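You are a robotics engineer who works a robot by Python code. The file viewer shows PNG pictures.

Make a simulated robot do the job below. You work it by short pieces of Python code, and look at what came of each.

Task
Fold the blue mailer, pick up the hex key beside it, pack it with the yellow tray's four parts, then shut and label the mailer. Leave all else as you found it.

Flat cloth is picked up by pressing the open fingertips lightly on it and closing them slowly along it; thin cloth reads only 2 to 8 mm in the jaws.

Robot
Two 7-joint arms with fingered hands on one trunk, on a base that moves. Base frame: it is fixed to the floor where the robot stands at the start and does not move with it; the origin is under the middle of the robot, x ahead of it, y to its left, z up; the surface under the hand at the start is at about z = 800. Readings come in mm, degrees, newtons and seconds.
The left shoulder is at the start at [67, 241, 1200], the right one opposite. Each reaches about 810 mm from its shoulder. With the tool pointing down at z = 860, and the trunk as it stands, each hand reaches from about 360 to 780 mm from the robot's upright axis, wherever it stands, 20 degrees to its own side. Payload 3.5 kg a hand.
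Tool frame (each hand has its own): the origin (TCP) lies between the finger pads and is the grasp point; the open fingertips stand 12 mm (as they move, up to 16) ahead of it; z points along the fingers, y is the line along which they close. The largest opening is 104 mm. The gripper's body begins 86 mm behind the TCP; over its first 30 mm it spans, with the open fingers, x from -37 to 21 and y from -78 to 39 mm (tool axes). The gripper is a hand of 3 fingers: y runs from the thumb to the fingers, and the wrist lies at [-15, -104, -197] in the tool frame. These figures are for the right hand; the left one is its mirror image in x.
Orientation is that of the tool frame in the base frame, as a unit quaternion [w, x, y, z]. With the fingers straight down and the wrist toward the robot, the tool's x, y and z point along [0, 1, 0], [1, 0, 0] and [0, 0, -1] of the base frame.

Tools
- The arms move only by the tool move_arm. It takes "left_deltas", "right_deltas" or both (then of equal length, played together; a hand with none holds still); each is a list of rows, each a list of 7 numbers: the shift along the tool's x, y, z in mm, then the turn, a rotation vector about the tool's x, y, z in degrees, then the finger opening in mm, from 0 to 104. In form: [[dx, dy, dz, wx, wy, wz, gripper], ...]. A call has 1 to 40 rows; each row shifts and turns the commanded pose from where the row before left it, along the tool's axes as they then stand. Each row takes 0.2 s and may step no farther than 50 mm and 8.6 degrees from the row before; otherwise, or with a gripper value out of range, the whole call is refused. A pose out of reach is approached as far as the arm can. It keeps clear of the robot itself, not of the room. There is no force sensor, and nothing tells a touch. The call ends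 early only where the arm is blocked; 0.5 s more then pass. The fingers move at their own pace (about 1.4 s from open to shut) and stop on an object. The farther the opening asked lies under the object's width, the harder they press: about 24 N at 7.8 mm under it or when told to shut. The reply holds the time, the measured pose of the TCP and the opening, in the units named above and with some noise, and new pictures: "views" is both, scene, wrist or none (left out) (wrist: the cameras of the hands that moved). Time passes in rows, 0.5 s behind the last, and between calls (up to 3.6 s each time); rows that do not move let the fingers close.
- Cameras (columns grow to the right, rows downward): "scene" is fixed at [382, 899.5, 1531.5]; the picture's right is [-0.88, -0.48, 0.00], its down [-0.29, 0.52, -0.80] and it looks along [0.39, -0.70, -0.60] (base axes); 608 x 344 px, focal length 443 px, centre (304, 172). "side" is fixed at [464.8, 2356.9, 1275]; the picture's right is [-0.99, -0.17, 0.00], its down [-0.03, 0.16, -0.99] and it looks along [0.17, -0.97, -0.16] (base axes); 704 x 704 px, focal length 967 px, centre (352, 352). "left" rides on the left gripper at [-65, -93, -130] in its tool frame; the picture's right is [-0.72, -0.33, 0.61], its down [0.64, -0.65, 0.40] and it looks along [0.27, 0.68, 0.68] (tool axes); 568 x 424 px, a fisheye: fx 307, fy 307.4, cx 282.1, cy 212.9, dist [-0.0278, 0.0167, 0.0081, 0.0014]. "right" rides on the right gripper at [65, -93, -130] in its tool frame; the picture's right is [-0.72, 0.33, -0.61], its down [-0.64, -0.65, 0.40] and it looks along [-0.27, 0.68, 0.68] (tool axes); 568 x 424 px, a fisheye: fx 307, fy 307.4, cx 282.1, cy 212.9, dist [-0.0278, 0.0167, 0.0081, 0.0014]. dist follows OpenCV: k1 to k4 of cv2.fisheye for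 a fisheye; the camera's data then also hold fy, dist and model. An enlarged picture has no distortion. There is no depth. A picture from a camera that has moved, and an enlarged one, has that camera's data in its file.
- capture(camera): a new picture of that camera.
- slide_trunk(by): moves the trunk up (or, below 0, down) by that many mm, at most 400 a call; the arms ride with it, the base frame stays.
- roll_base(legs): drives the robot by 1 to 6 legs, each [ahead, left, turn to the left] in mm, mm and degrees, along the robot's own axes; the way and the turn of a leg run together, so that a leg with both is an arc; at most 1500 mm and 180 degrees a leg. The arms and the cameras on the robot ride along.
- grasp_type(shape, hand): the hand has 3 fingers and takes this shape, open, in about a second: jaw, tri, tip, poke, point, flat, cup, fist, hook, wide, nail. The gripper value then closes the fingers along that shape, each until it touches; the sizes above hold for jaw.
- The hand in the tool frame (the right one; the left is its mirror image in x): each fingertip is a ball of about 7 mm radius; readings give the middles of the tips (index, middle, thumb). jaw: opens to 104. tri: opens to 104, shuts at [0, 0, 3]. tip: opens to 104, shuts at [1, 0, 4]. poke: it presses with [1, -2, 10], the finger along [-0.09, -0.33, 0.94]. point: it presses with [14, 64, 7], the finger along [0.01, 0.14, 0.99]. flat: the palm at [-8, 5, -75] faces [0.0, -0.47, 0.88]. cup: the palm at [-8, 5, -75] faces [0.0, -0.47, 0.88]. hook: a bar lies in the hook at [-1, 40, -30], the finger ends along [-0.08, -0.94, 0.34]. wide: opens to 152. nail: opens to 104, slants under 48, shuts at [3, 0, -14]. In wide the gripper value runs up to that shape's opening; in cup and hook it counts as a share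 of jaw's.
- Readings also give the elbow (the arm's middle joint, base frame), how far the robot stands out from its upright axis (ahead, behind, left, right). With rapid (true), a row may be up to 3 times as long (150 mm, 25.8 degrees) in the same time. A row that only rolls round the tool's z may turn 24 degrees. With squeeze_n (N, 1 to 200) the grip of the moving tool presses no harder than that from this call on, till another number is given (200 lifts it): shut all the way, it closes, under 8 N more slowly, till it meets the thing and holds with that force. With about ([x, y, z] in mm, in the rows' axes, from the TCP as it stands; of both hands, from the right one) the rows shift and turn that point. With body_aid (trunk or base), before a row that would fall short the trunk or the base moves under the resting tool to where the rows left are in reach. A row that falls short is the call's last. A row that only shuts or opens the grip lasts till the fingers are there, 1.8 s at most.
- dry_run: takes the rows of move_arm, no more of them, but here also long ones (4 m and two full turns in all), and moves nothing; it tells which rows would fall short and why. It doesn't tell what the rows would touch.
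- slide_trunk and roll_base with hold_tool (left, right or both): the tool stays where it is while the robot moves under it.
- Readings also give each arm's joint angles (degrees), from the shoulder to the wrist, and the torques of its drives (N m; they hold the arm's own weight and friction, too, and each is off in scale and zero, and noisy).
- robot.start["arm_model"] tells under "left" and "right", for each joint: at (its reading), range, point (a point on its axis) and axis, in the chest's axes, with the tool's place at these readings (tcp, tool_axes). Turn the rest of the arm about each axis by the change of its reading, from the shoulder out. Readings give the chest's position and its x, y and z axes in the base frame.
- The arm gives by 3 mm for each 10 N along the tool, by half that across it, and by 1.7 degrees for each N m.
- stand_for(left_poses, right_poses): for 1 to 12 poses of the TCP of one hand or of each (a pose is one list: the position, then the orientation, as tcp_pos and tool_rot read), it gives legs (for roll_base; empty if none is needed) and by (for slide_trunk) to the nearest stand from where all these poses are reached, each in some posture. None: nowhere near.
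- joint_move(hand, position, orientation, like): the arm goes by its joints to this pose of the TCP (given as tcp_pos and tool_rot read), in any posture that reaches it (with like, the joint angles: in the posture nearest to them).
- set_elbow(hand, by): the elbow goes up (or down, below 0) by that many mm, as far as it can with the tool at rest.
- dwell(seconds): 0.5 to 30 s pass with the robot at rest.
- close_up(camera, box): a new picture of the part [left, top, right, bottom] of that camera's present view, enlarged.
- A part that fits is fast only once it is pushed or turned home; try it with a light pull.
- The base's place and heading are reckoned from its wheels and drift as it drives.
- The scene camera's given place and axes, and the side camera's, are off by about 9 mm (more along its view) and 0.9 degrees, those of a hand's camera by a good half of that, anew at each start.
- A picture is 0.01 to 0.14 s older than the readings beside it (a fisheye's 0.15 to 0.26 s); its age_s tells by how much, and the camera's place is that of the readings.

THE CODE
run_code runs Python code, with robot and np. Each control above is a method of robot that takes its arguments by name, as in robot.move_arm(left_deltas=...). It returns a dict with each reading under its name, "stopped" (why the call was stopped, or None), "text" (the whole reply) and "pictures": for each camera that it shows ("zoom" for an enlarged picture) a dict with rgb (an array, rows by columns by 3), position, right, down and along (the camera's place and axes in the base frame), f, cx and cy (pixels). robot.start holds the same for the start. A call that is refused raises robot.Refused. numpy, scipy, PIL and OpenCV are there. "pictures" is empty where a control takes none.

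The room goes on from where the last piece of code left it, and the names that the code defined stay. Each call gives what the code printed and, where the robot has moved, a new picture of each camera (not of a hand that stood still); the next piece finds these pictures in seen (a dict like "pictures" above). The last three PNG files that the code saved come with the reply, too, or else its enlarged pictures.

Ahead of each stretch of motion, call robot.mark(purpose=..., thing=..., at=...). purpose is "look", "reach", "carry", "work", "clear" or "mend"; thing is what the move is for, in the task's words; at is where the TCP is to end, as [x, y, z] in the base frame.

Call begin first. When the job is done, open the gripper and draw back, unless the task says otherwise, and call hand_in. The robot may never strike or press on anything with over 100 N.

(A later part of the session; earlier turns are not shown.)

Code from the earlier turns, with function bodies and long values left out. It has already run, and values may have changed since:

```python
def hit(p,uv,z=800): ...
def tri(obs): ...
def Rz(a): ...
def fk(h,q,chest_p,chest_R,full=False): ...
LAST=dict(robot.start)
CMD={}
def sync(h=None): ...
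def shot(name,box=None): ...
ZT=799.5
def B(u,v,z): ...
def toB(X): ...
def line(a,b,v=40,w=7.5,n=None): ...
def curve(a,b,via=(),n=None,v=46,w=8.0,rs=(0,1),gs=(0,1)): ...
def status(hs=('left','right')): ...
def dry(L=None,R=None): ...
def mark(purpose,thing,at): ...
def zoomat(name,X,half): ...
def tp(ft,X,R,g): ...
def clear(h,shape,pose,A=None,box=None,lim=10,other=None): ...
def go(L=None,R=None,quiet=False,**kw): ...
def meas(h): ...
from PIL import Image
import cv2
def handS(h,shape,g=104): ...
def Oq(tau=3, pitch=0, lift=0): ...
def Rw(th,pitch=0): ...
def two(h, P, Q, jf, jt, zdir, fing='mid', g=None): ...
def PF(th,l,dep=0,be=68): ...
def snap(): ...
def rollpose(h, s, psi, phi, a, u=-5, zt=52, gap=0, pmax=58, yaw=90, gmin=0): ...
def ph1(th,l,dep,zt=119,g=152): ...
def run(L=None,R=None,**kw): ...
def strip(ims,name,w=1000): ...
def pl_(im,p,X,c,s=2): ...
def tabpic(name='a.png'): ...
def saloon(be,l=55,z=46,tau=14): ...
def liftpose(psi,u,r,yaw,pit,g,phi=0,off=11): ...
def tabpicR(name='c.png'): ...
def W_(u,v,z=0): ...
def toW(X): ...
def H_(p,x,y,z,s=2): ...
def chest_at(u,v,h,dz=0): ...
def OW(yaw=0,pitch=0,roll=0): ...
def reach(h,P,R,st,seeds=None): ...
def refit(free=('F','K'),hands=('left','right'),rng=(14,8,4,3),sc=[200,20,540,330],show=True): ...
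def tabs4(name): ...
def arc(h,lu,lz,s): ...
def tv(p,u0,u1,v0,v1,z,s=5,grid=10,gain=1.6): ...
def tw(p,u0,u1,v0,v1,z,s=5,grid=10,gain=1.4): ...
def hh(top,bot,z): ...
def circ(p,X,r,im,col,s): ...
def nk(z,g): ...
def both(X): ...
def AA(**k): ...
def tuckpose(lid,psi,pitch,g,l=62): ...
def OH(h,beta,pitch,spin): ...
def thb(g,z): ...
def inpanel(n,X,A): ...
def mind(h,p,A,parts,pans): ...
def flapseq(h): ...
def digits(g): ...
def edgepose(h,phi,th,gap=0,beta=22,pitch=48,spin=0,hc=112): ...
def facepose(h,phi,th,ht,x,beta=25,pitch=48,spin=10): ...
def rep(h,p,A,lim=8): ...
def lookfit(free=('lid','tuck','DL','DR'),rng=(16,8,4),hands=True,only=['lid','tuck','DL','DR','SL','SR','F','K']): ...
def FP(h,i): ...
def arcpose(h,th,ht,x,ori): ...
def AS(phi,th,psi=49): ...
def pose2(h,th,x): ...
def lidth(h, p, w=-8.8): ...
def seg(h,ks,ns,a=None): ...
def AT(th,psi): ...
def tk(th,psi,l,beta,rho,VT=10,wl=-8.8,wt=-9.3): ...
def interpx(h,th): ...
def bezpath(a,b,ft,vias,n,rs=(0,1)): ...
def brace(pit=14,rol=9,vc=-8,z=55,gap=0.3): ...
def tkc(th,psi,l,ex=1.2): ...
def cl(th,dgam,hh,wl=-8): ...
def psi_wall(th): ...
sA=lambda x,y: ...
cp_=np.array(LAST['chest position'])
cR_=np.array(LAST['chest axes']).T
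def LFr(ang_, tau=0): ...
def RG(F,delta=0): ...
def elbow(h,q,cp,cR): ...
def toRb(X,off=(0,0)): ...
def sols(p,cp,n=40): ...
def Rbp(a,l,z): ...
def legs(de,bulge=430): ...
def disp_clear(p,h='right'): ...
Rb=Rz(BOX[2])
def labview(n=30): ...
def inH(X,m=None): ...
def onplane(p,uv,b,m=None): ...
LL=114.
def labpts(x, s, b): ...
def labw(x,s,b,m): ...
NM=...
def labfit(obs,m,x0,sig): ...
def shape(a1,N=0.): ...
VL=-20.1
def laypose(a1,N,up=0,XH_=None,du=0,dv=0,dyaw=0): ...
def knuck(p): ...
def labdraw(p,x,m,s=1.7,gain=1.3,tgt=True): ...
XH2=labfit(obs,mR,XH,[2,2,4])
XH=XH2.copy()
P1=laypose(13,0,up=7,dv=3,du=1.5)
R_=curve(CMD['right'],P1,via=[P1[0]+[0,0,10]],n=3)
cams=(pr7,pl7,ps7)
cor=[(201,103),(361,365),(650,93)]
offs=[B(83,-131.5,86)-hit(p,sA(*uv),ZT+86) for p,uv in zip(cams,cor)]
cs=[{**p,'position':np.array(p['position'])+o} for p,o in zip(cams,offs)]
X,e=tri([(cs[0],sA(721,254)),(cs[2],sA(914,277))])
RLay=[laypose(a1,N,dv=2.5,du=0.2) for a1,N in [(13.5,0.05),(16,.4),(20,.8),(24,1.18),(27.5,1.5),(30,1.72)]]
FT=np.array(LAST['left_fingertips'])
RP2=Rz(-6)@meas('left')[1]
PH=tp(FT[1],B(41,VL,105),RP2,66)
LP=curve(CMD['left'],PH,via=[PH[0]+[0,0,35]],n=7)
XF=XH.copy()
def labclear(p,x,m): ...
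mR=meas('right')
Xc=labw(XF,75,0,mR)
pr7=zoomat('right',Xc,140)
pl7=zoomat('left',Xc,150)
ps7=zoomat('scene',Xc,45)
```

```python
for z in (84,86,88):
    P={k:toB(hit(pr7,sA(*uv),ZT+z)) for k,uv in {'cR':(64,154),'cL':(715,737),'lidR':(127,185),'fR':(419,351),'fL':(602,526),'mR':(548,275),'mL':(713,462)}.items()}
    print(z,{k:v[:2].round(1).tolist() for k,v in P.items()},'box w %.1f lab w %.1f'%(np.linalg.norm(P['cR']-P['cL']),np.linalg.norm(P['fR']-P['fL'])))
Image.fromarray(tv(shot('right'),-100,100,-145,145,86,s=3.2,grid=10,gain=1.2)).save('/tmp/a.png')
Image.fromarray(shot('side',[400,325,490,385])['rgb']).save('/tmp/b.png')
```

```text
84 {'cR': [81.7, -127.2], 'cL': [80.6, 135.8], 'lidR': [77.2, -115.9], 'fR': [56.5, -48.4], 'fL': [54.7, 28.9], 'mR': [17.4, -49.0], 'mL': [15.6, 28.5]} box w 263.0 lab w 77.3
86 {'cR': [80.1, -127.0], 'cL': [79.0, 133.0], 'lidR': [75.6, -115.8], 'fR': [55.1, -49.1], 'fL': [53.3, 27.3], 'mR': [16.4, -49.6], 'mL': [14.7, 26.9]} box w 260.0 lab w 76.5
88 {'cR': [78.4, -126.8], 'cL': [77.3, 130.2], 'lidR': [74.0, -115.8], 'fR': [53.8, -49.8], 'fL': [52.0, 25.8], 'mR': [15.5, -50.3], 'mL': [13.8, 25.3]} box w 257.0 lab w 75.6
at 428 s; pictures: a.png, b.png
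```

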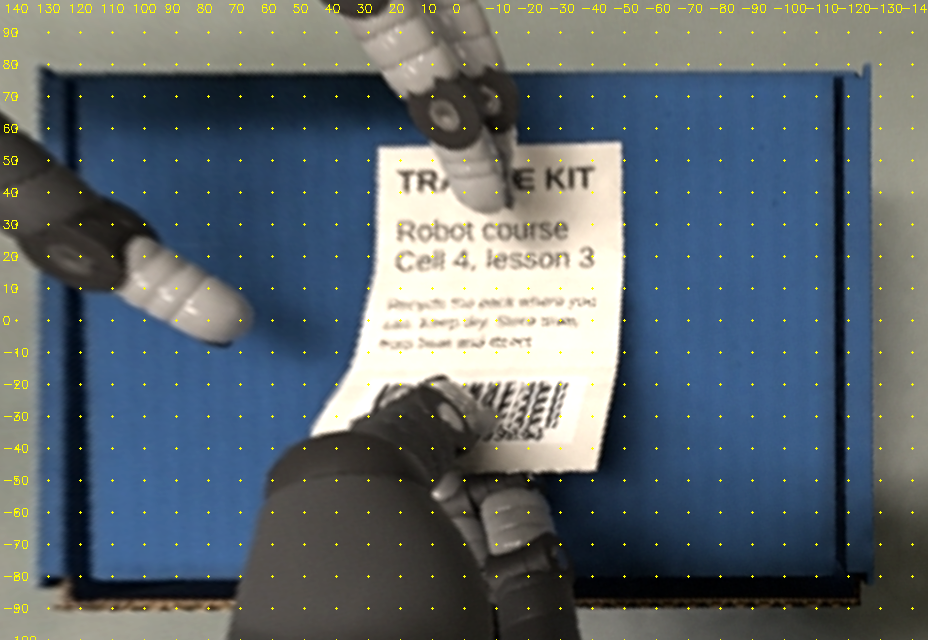

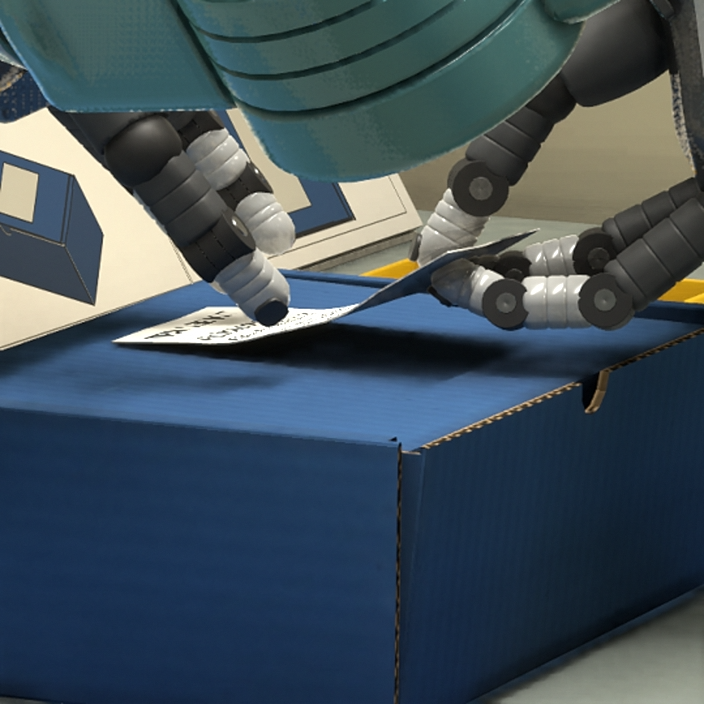

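```python
c=CMD['right']; piv=B(0,VL,90); Rd=Rz(-0.9)
P2=(piv+Rd@(c[0]-piv)+Rb@np.array([0.3,-5,-1.0]),Rd@c[1],0.)
cl_=CMD['left']; PL_=(cl_[0]+Rb@np.array([1.5,0,-4]),cl_[1],66.)
mark('carry','label',P2[0])
run(line(cl_,PL_,n=2),line(c,P2,n=2))
mR=meas('right'); pr7=zoomat('right',labw(XF,75,0,mR),140)
Image.fromarray(labdraw(pr7,None,mR,gain=1.15)).save('/tmp/b.png')
Image.fromarray(tv(shot('right'),-100,100,-145,145,85,s=3.2,grid=10,gain=1.2)).save('/tmp/a.png')
```

```text
dry 2 rows: every row is in reach
left fingertips at the last pose, as now bent (base frame): [[677.0, 92.0, 911.0], [691.0, 93.0, 899.0], [672.0, 173.0, 906.0]]
right fingertips at the last pose, as now bent (base frame): [[616.0, 111.0, 904.0], [616.0, 129.0, 907.0], [621.0, 116.0, 914.0]]
left tcp [ 15.92  14.65 109.9 ] dev [-1.9   0.44 -0.75] rot 0.2 w 65.5 jaw tipsB [[26.9, -24.3, 112.3], [40.5, -19.7, 100.2], [-3.9, 50.5, 107.2]]
   q [59.6, 30.4, -56.6, 76.1, 108.7, -75.5, -21.2] tq [17.22, 1.97, 3.35, 3.4, 0.78, 0.36, 0.03] elb [-145.  311.  247.] ft [[-6.3, 39.9, 3.9], [12.4, 41.4, 3.5], [-0.4, -41.0, 2.4]]
right tcp [-38.62 -21.49 112.2 ] dev [ 1.59 -0.98  1.39] rot 0.3 w 0.0 wide tipsB [[-36.0, -26.7, 106.1], [-42.6, -9.5, 108.7], [-32.8, -19.7, 115.3]]
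   q [77.9, 11.9, -90.7, 117.5, -125.3, 87.5, 89.8] tq [10.2, 0.44, 5.02, 0.49, -0.18, -0.16, 0.12] elb [ -79. -334.  298.] ft [[6.4, 3.7, 4.0], [-12.1, 4.3, 2.7], [-0.4, -6.1, 3.0]]
NOTE: ["left joints allow a turn about the tool's z of: [50.0, -160.0]", "right joints allow a turn about the tool's z of: [140.0, -80.0]"]
at 428 s; pictures: scene, right, left, side, b.png, a.png
```

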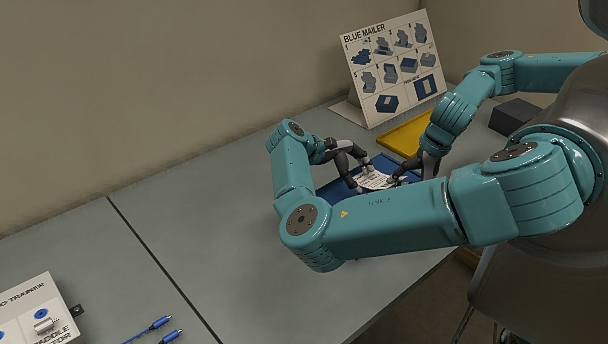

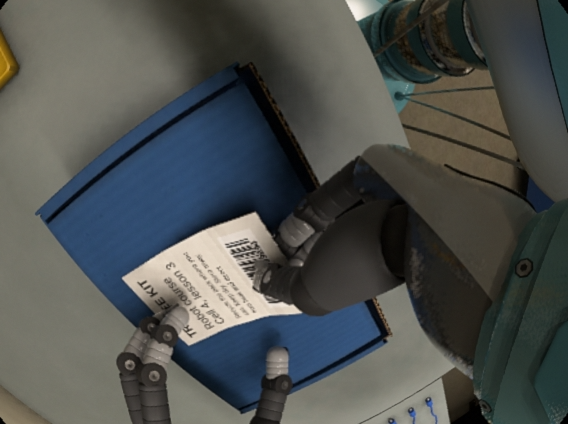

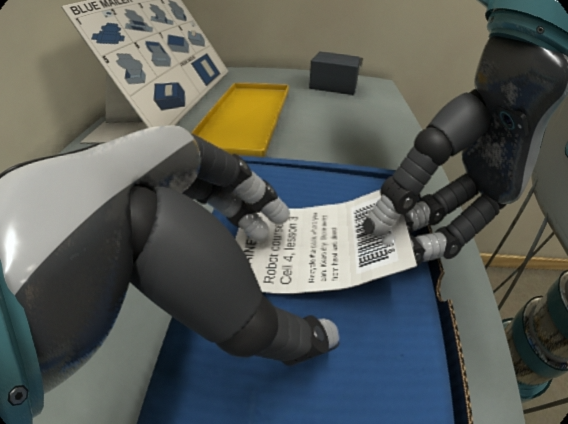

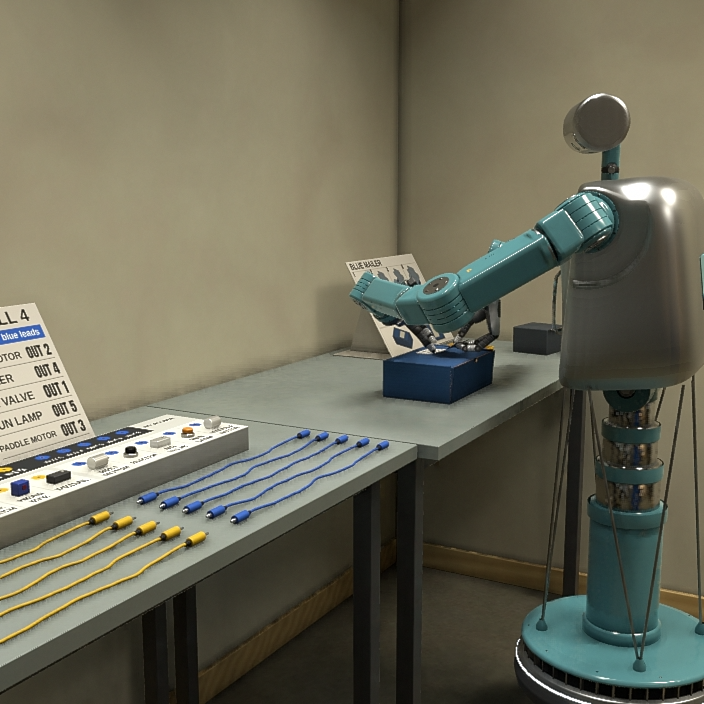

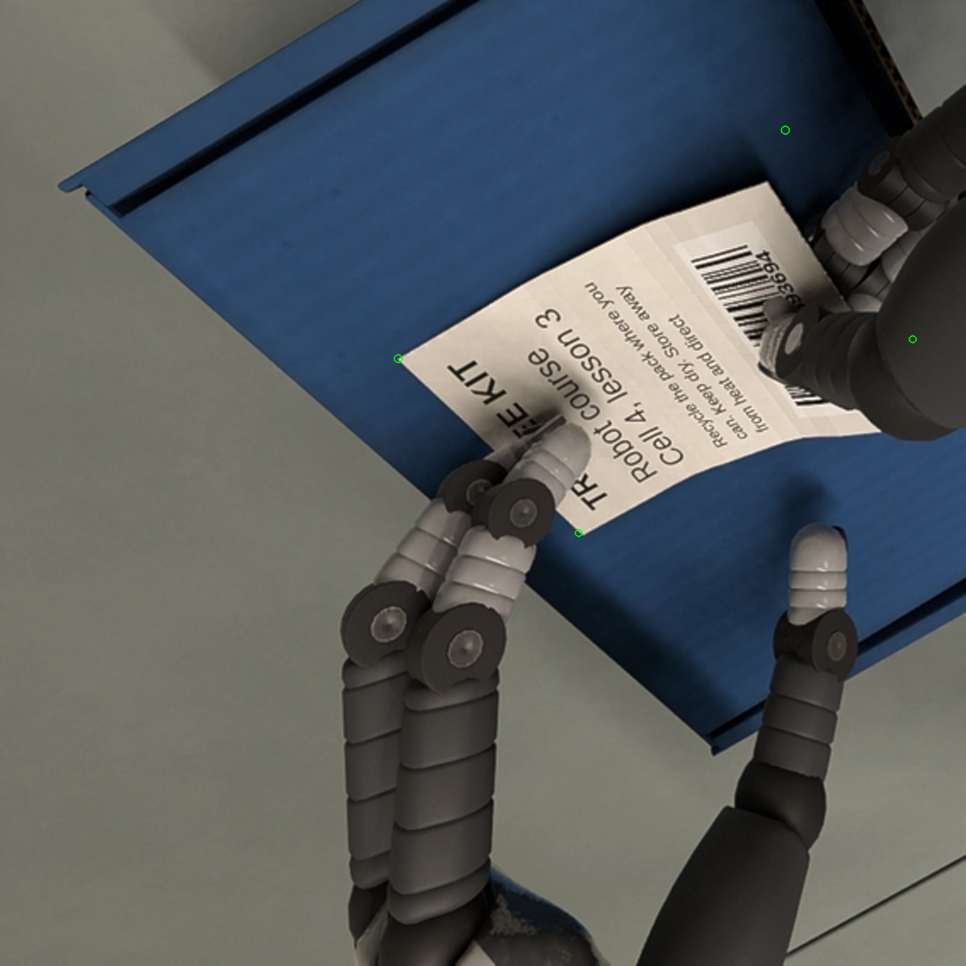

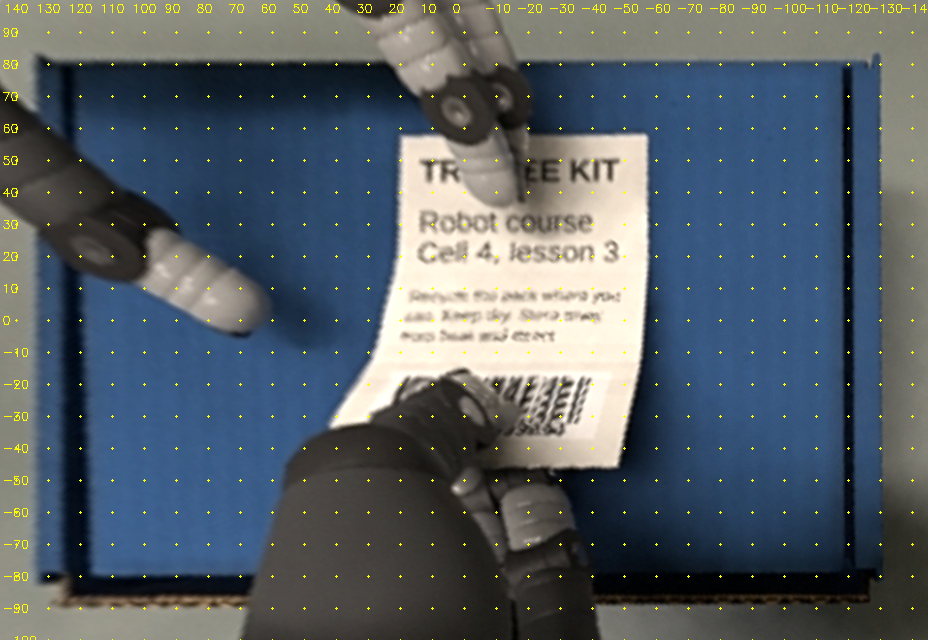

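```python
bx=[105,205,265,365]
s0=shot('right',bx); d0=shot('side',[410,340,470,365])
cl_=CMD['left']; PP=(cl_[0]+Rb@np.array([0,0,-12.5]),cl_[1],66.)
tq0=np.array(LAST['left_joint torques'])
mark('work','label',PP[0])
run(line(cl_,PP,n=3)+[PP]*2)
s1=shot('right',bx); d1=shot('side',[410,340,470,365])
Image.fromarray(np.hstack([s0['rgb'],s1['rgb']])).save('/tmp/a.png'); Image.fromarray(np.vstack([d0['rgb'],d1['rgb']])).save('/tmp/b.png')
def force(h,tq0):
    q=np.array(LAST[h+'_joint angles']); P0=fk(h,q,cp_,cR_)[0]; J=np.array([(fk(h,q+np.eye(7)[i]*0.1,cp_,cR_)[0]-P0)/np.radians(0.1)/1000 for i in range(7)])
    return np.linalg.lstsq(J,np.array(LAST[h+'_joint torques'])-tq0,rcond=None)[0]@Rb
print('force',force('left',tq0).round(1)); status(['right'])
```

```text
dry 5 rows: every row is in reach
left fingertips at the last pose, as now bent (base frame): [[677.0, 92.0, 899.0], [691.0, 93.0, 887.0], [672.0, 173.0, 893.0]]
left tcp [ 17.66  12.59 102.3 ] dev [-0.15 -1.62  4.15] rot 0.9 w 64.7 jaw tipsB [[28.6, -26.4, 105.4], [40.4, -20.5, 94.3], [-2.0, 48.5, 99.0]]
   q [58.7, 29.9, -56.2, 74.8, 108.7, -75.1, -23.2] tq [11.71, 2.23, 1.45, 1.03, -0.96, -0.1, -0.07] elb [-149.  310.  243.] ft [[-6.3, 39.9, 3.9], [10.9, 39.3, 3.3], [-0.4, -41.0, 2.4]]
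NOTE: ["left joints allow a turn about the tool's z of: [50.0, -160.0]"]
force [  0.3  -1.4 -11.5]
right tcp [-38.62 -21.49 112.  ] dev [ 1.59 -0.98  1.19] rot 0.3 w 0.0 wide tipsB [[-36.0, -26.7, 105.9], [-42.6, -9.5, 108.5], [-32.8, -19.7, 115.1]]
   q [77.9, 11.9, -90.7, 117.4, -125.3, 87.4, 89.7] tq [10.46, -0.28, 5.25, 0.74, 0.0, -0.1, 0.19] elb [ -79. -334.  298.] ft [[6.4, 3.7, 4.0], [-12.1, 4.3, 2.7], [-0.4, -6.1, 3.0]]
at 430 s; pictures: scene, left, side, a.png, b.png
```

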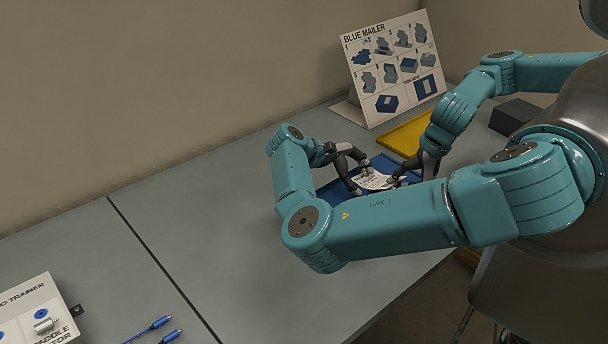

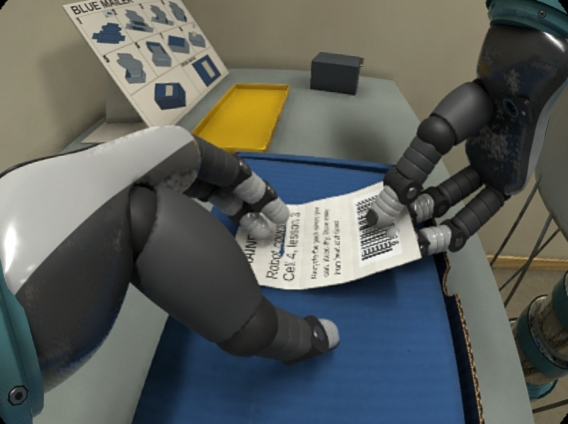

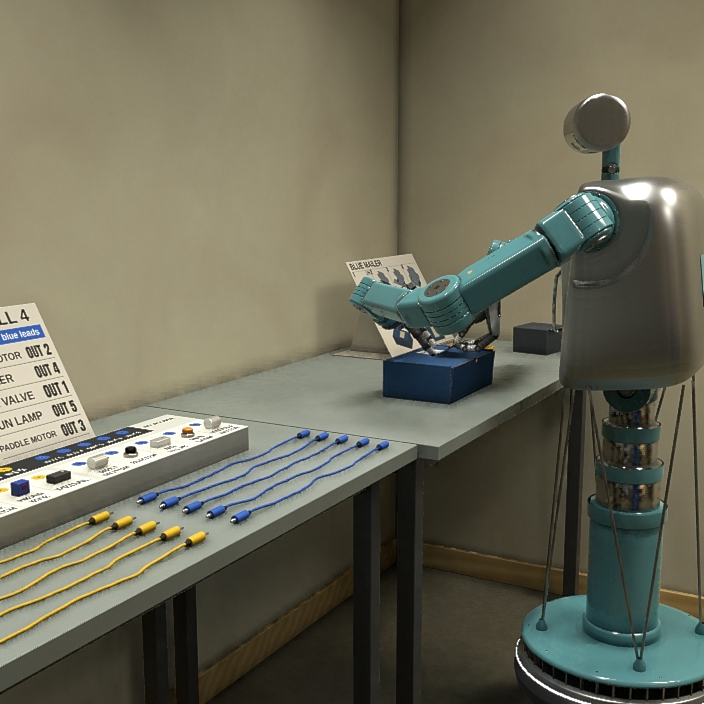

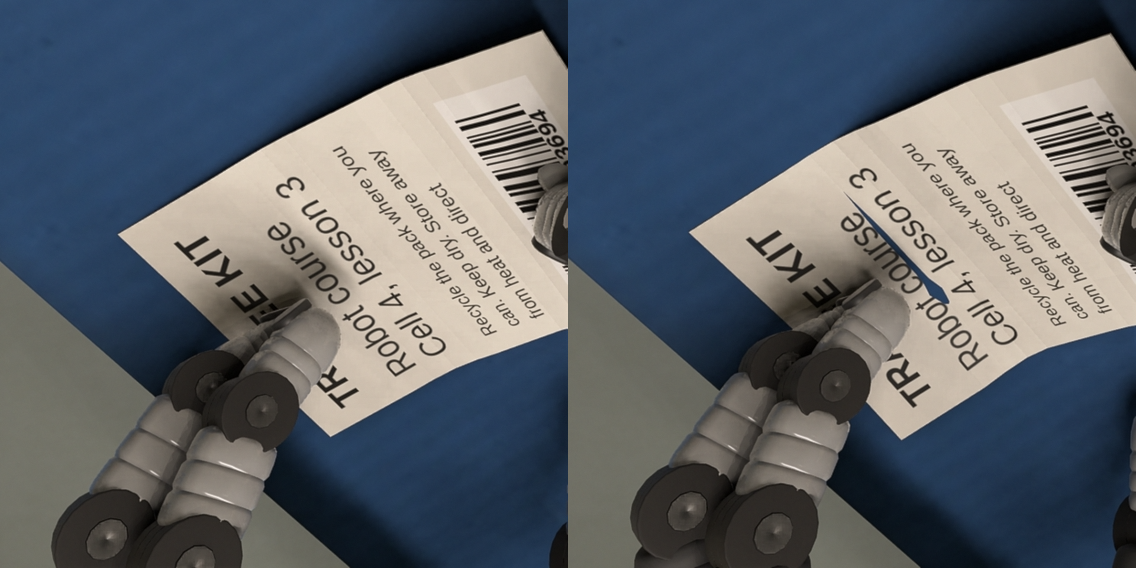

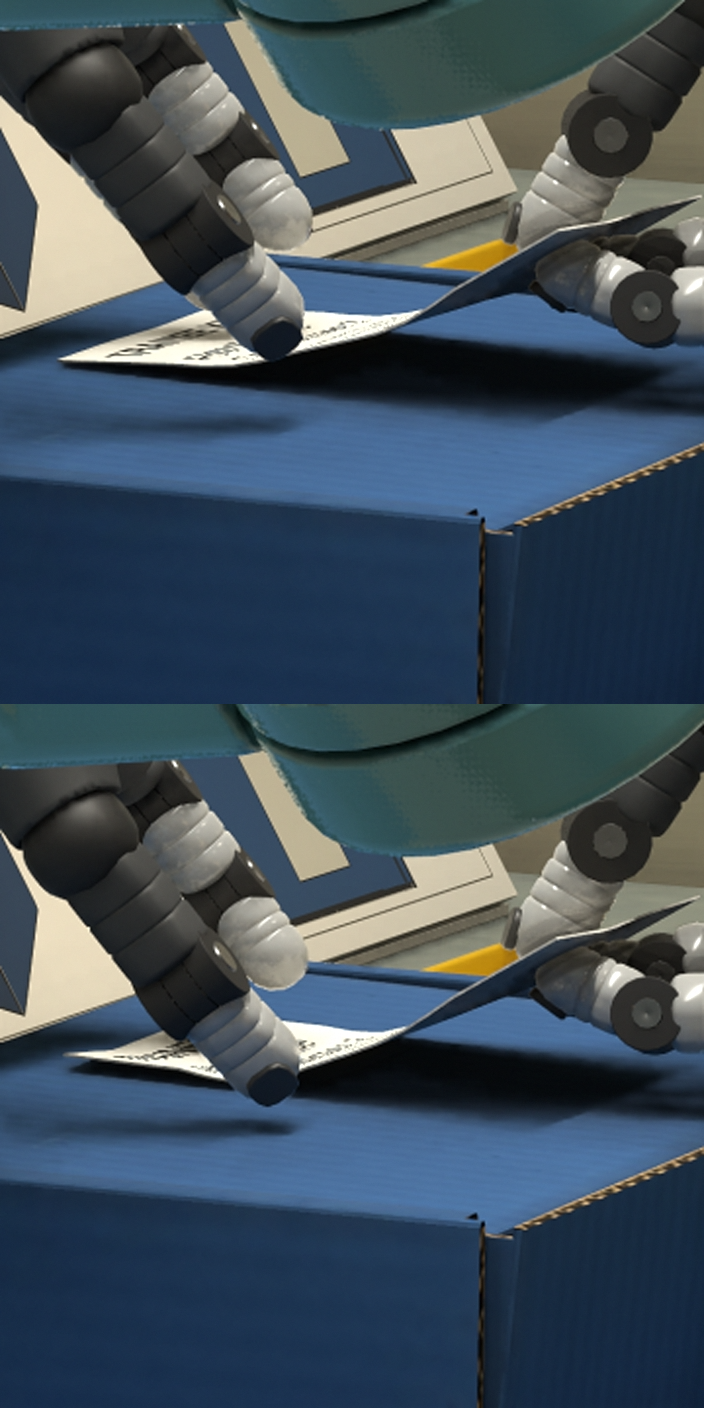

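```python
pa=zoomat('left',B(35,-20,88),80); pb=zoomat('scene',B(25,-20,88),22); pc=shot('side',[410,345,445,365])
for p,n in ((pa,'a'),(pb,'b'),(pc,'c')): Image.fromarray(cv2.resize(np.asarray(p['rgb']),None,fx=1.7,fy=1.7,interpolation=cv2.INTER_CUBIC)).save('/tmp/%s.png'%n)
print(LAST['text'][:300])
```

```text
t: 429.6
left_tcp_pos: [680.4, 130.7, 901.8]
left_tool_rot: [0.044, 0.932, 0.053, -0.355]
left_width: 64.7
left_shape: jaw
left_fingertips: [[-6.3, 39.9, 3.9], [10.9, 39.3, 3.3], [-0.4, -41.0, 2.4]]
left_joint angles: [58.7, 29.9, -56.2, 74.8, 108.7, -75.1, -23.2]
left_joint torques: [11.71, 2.23, 1
at 430 s; pictures: a.png, b.png, c.png
```

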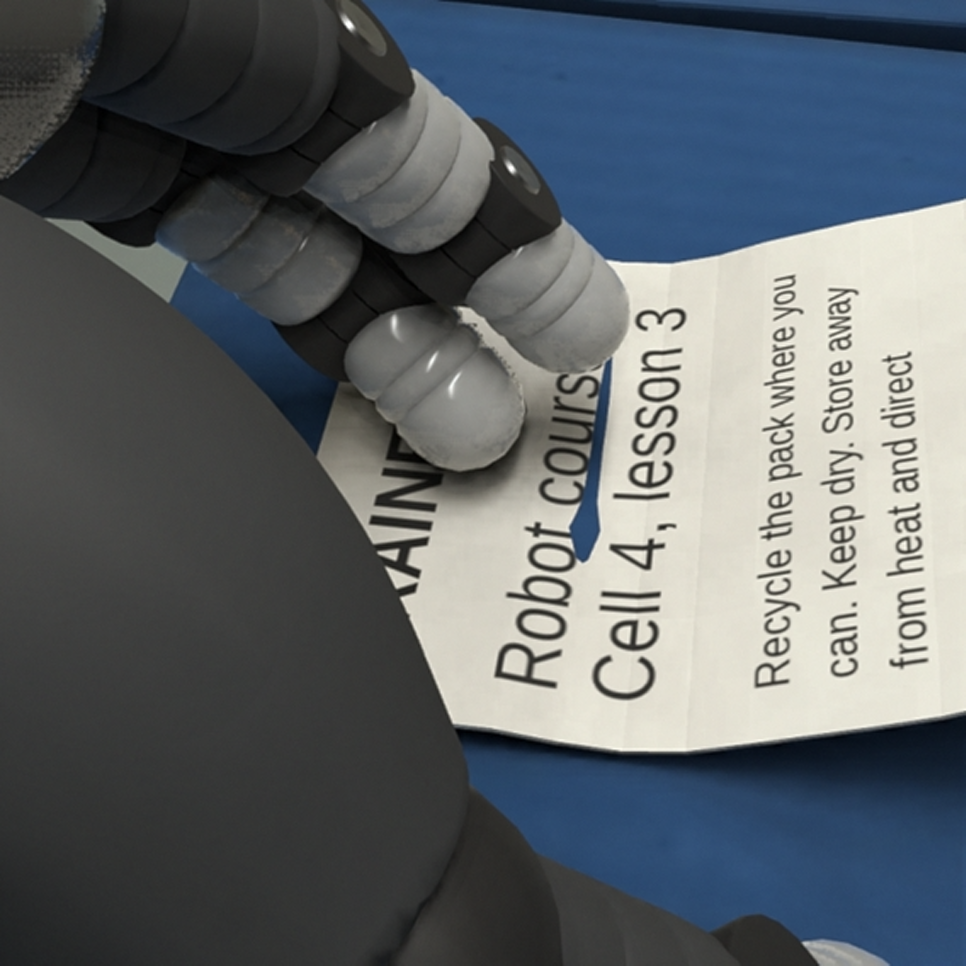

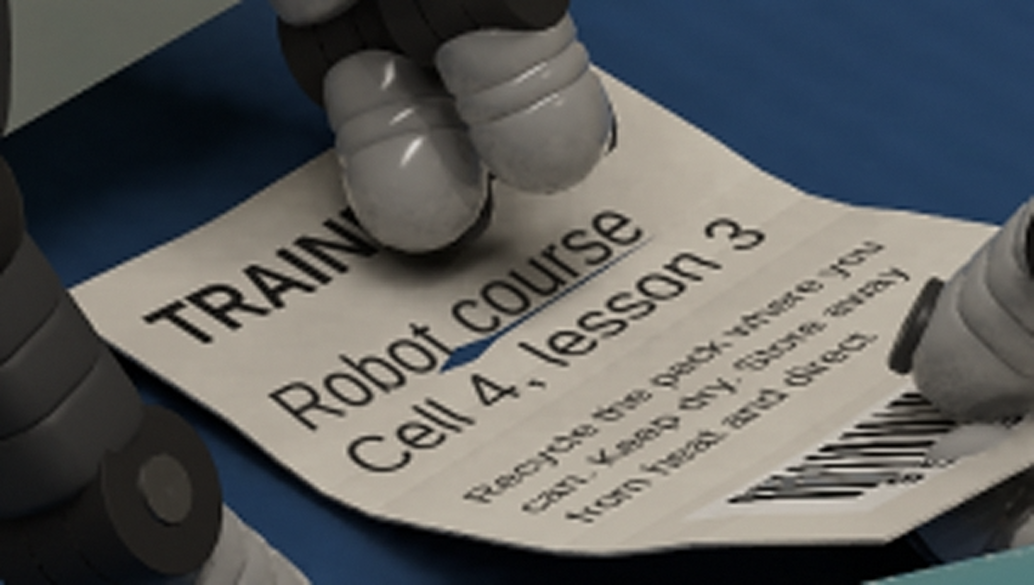

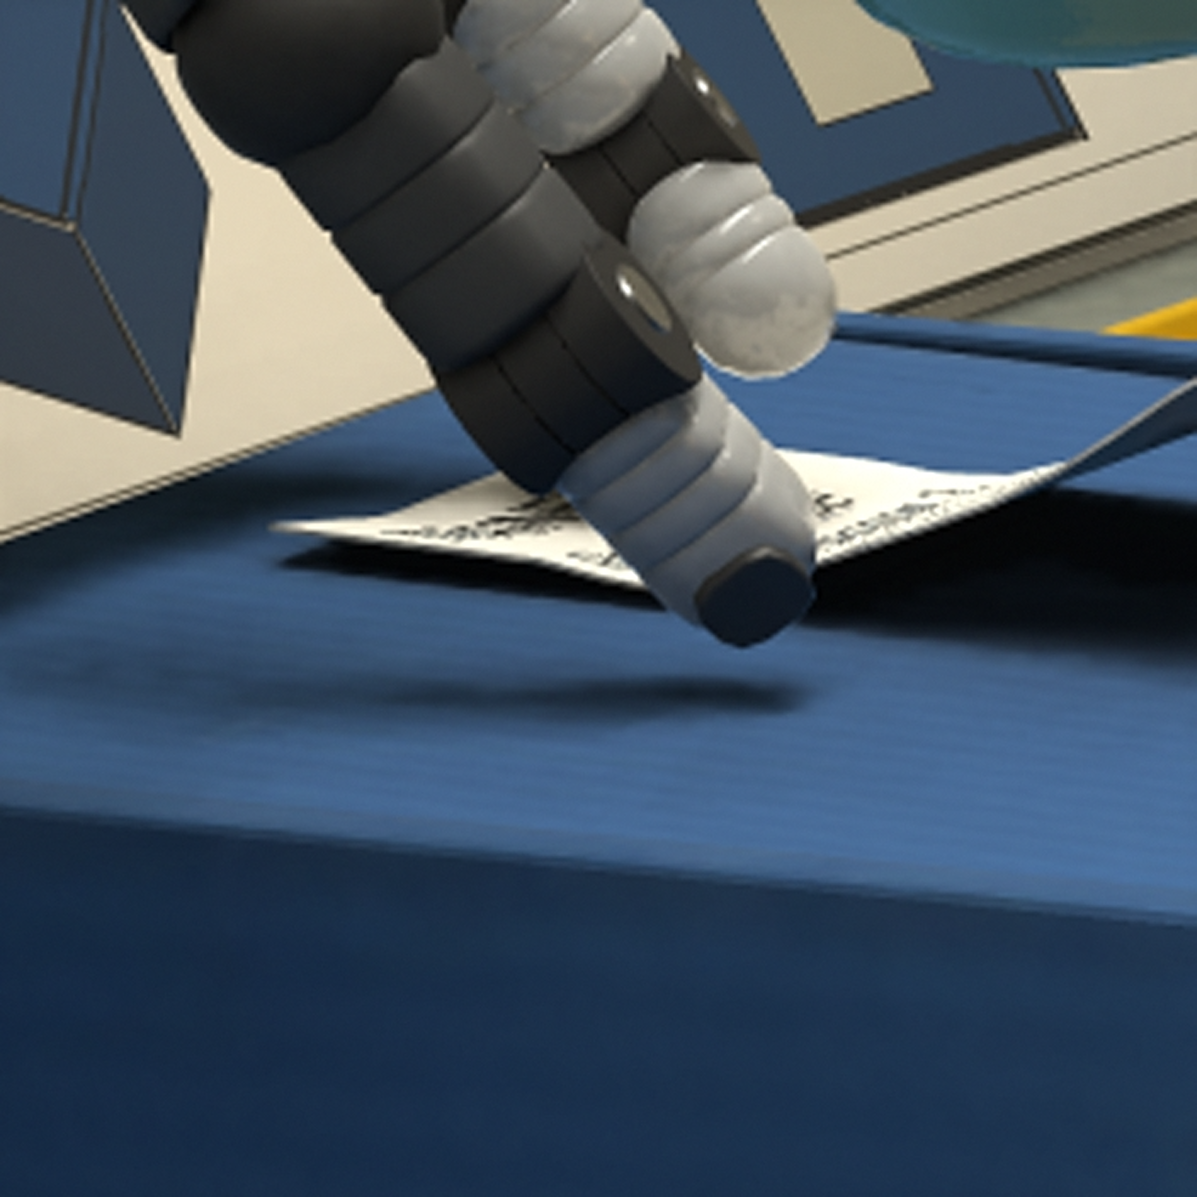

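```python
cl_=CMD['left']; PU=(cl_[0]+Rb@np.array([0,0,13.]),cl_[1],66.)
mark('work','label',PU[0])
run(line(cl_,PU,n=2))
s2=shot('right',bx); d2=shot('side',[410,340,470,365])
Image.fromarray(np.hstack([s0['rgb'],s2['rgb']])).save('/tmp/a.png'); Image.fromarray(np.vstack([d0['rgb'],d2['rgb']])).save('/tmp/b.png')
pa=zoomat('left',B(35,-20,88),80); Image.fromarray(cv2.resize(np.asarray(pa['rgb']),None,fx=1.7,fy=1.7,interpolation=cv2.INTER_CUBIC)).save('/tmp/c.png')
```

```text
dry 2 rows: every row is in reach
left fingertips at the last pose, as now bent (base frame): [[677.0, 92.0, 912.0], [690.0, 93.0, 902.0], [672.0, 173.0, 906.0]]
left tcp [ 17.69  14.4  109.9 ] dev [-0.12  0.19 -1.25] rot 0.4 w 65.2 jaw tipsB [[28.7, -24.6, 112.2], [41.5, -19.4, 99.8], [-2.0, 50.3, 107.4]]
   q [59.6, 30.4, -56.2, 76.1, 108.5, -75.8, -21.1] tq [17.59, 2.26, 3.46, 3.3, 0.88, 0.16, 0.1] elb [-146.  313.  249.] ft [[-6.3, 39.9, 3.9], [12.3, 40.6, 3.9], [-0.4, -41.0, 2.4]]
NOTE: ["left joints allow a turn about the tool's z of: [50.0, -160.0]"]
at 430 s; pictures: scene, left, side, a.png, b.png, c.png
```

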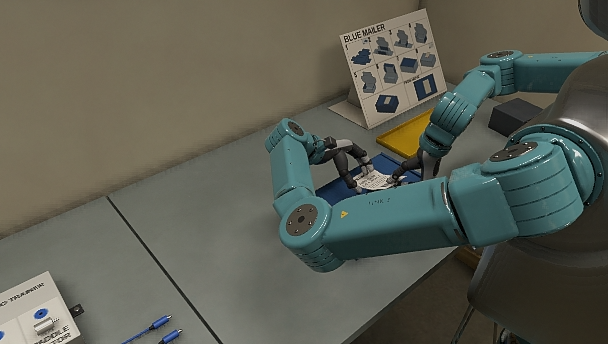

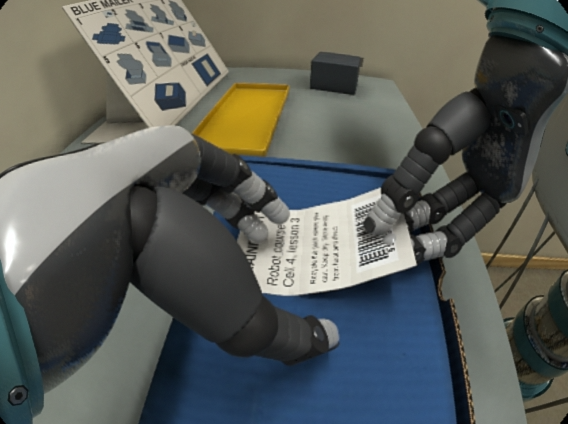

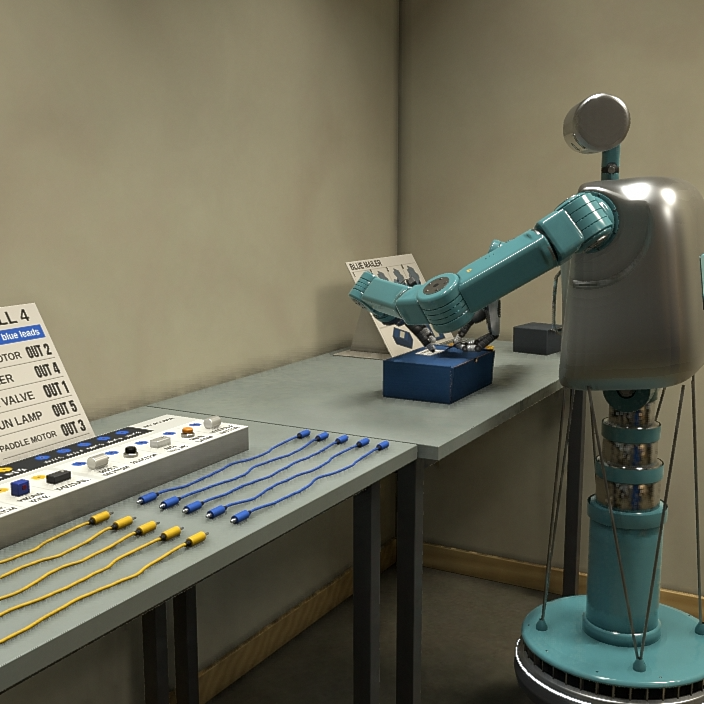

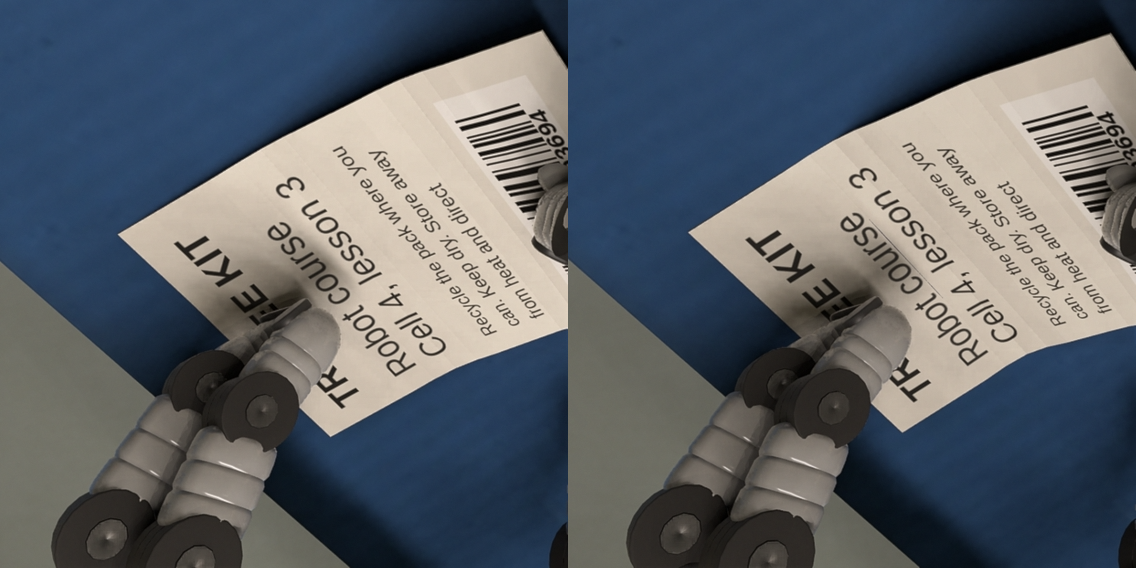

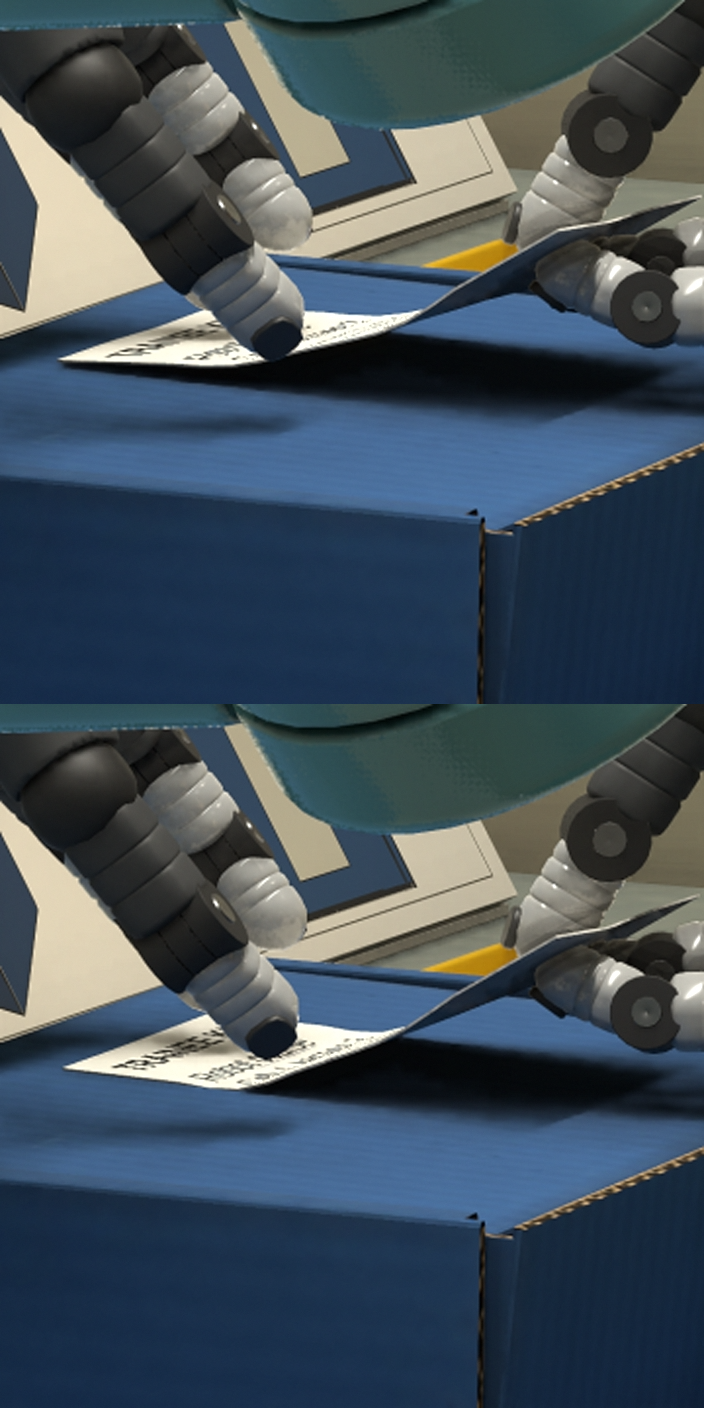

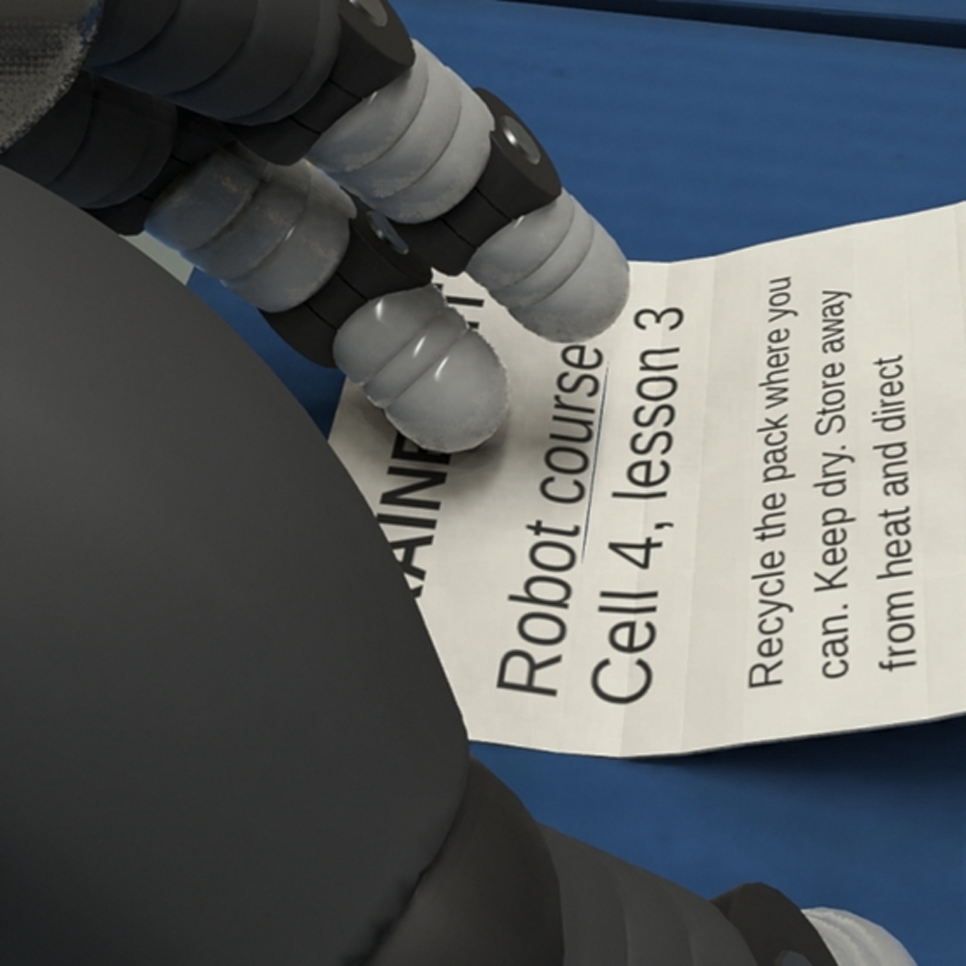

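```python
c=CMD['right']; a1v=Rb@np.array([-np.cos(np.radians(30)),0,np.sin(np.radians(30))])
o1=(c[0]+[0,0,3],c[1],14.)
RR=[o1,o1]+[(o1[0]+a1v*d+[0,0,dz],o1[1],14.) for d,dz in ((7,0),(18,0),(32,1))]
PK=(B(-15,-200,215),Rz(20)@c[1],60.)
RR+=curve(RR[-1],PK,via=[RR[-1][0]+a1v*25+[0,0,25],B(-55,-110,205)],v=45,w=6,gs=(0.3,1))
cl_=CMD['left']; PM=(cl_[0]+Rb@np.array([-40.5,-1.5,9]),cl_[1],66.)
LM=[cl_]*5+curve(cl_,PM,via=[cl_[0]+[0,0,14]],n=4)
for i,p in enumerate(RR): print(i,toB(p[0]).round(),p[2],clear('right','jaw',p,AT(90.5,90),lim=10,other=('left','jaw',LM[min(i,len(LM)-1)])))
r=dry(LM,RR)
```

```text
0 [-40. -21. 114.] 14.0 {'mid:lid': 6.7, 'idx:lid': 7.3}
1 [-40. -21. 114.] 14.0 {'mid:lid': 6.7, 'idx:lid': 7.3}
2 [-46. -21. 117.] 14.0 {}
3 [-56. -21. 123.] 14.0 {}
4 [-68. -21. 131.] 14.0 {}
5 [-73. -23. 142.] 14.0 {}
6 [-74. -35. 158.] 14.0 {}
7 [-70. -60. 175.] 22.448979591836732 {}
8 [-58. -95. 191.] 31.83673469387755 {}
9 [ -43. -135.  203.] 41.22448979591837 {}
10 [ -27. -172.  211.] 50.61224489795919 {}
11 [ -15. -200.  215.] 60.0 {}
dry 12 rows: every row is in reach
left fingertips at the last pose, as now bent (base frame): [[638.0, 104.0, 921.0], [652.0, 104.0, 909.0], [633.0, 185.0, 915.0]]
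right fingertips at the last pose, as now bent (base frame): [[585.0, -66.0, 1009.0], [579.0, -50.0, 1012.0], [588.0, -60.0, 1019.0]]
at 430 s; pictures: scene, side
```

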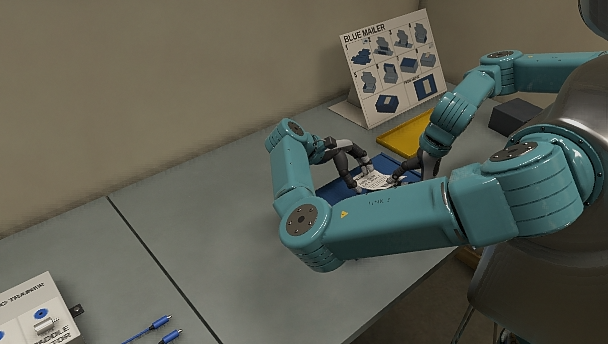

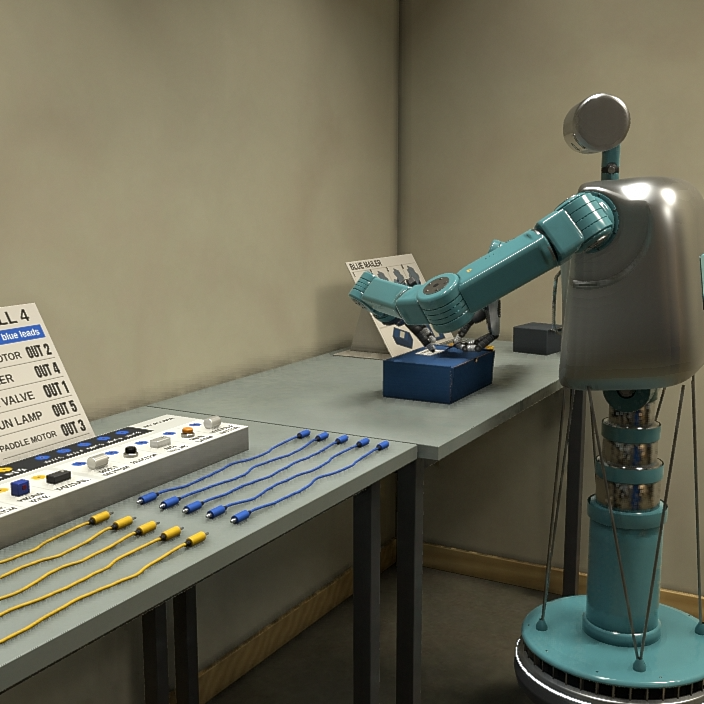

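```python
c=CMD['right']
mark('clear','label',RR[4][0])
go(None,[(c[0],c[1],13.)],quiet=True)
print(LAST['right_width']); assert LAST['right_width']>8
run(None,[(c[0]+a1v*d+[0,0,dz],c[1],13.) for d,dz in ((5,1),(13,2),(24,3),(36,4))])
d3=shot('side',[410,335,490,375]); Image.fromarray(d3['rgb']).save('/tmp/b.png')
Image.fromarray(tv(shot('right'),-100,100,-145,145,85,s=3.2,grid=10,gain=1.2)).save('/tmp/a.png')
pa=zoomat('left',B(0,-20,88),130); Image.fromarray(cv2.resize(np.asarray(pa['rgb']),None,fx=1.7,fy=1.7,interpolation=cv2.INTER_CUBIC)).save('/tmp/c.png')
```

```text
NOTE: ["right joints allow a turn about the tool's z of: [140.0, -80.0]"]
17.1
dry 4 rows: every row is in reach
right fingertips at the last pose, as now bent (base frame): [[580.0, 122.0, 918.0], [581.0, 139.0, 920.0], [597.0, 125.0, 942.0]]
right tcp [-70.02 -21.27 133.7 ] dev [ 1.37 -0.76  0.89] rot 0.3 w 15.5 wide tipsB [[-75.1, -26.5, 120.7], [-78.5, -10.5, 121.7], [-59.0, -19.5, 143.3]]
   q [78.8, 9.9, -89.2, 123.6, -123.8, 92.8, 95.9] tq [9.89, 0.5, 4.81, 0.07, -0.16, -0.01, 0.18] elb [ -78. -321.  306.] ft [[5.1, 13.8, 2.4], [-11.2, 13.8, 4.0], [0.3, -14.4, 3.1]]
NOTE: ["right joints allow a turn about the tool's z of: [120.0, -40.0]"]
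at 433 s; pictures: scene, right, side, b.png, a.png, c.png
```

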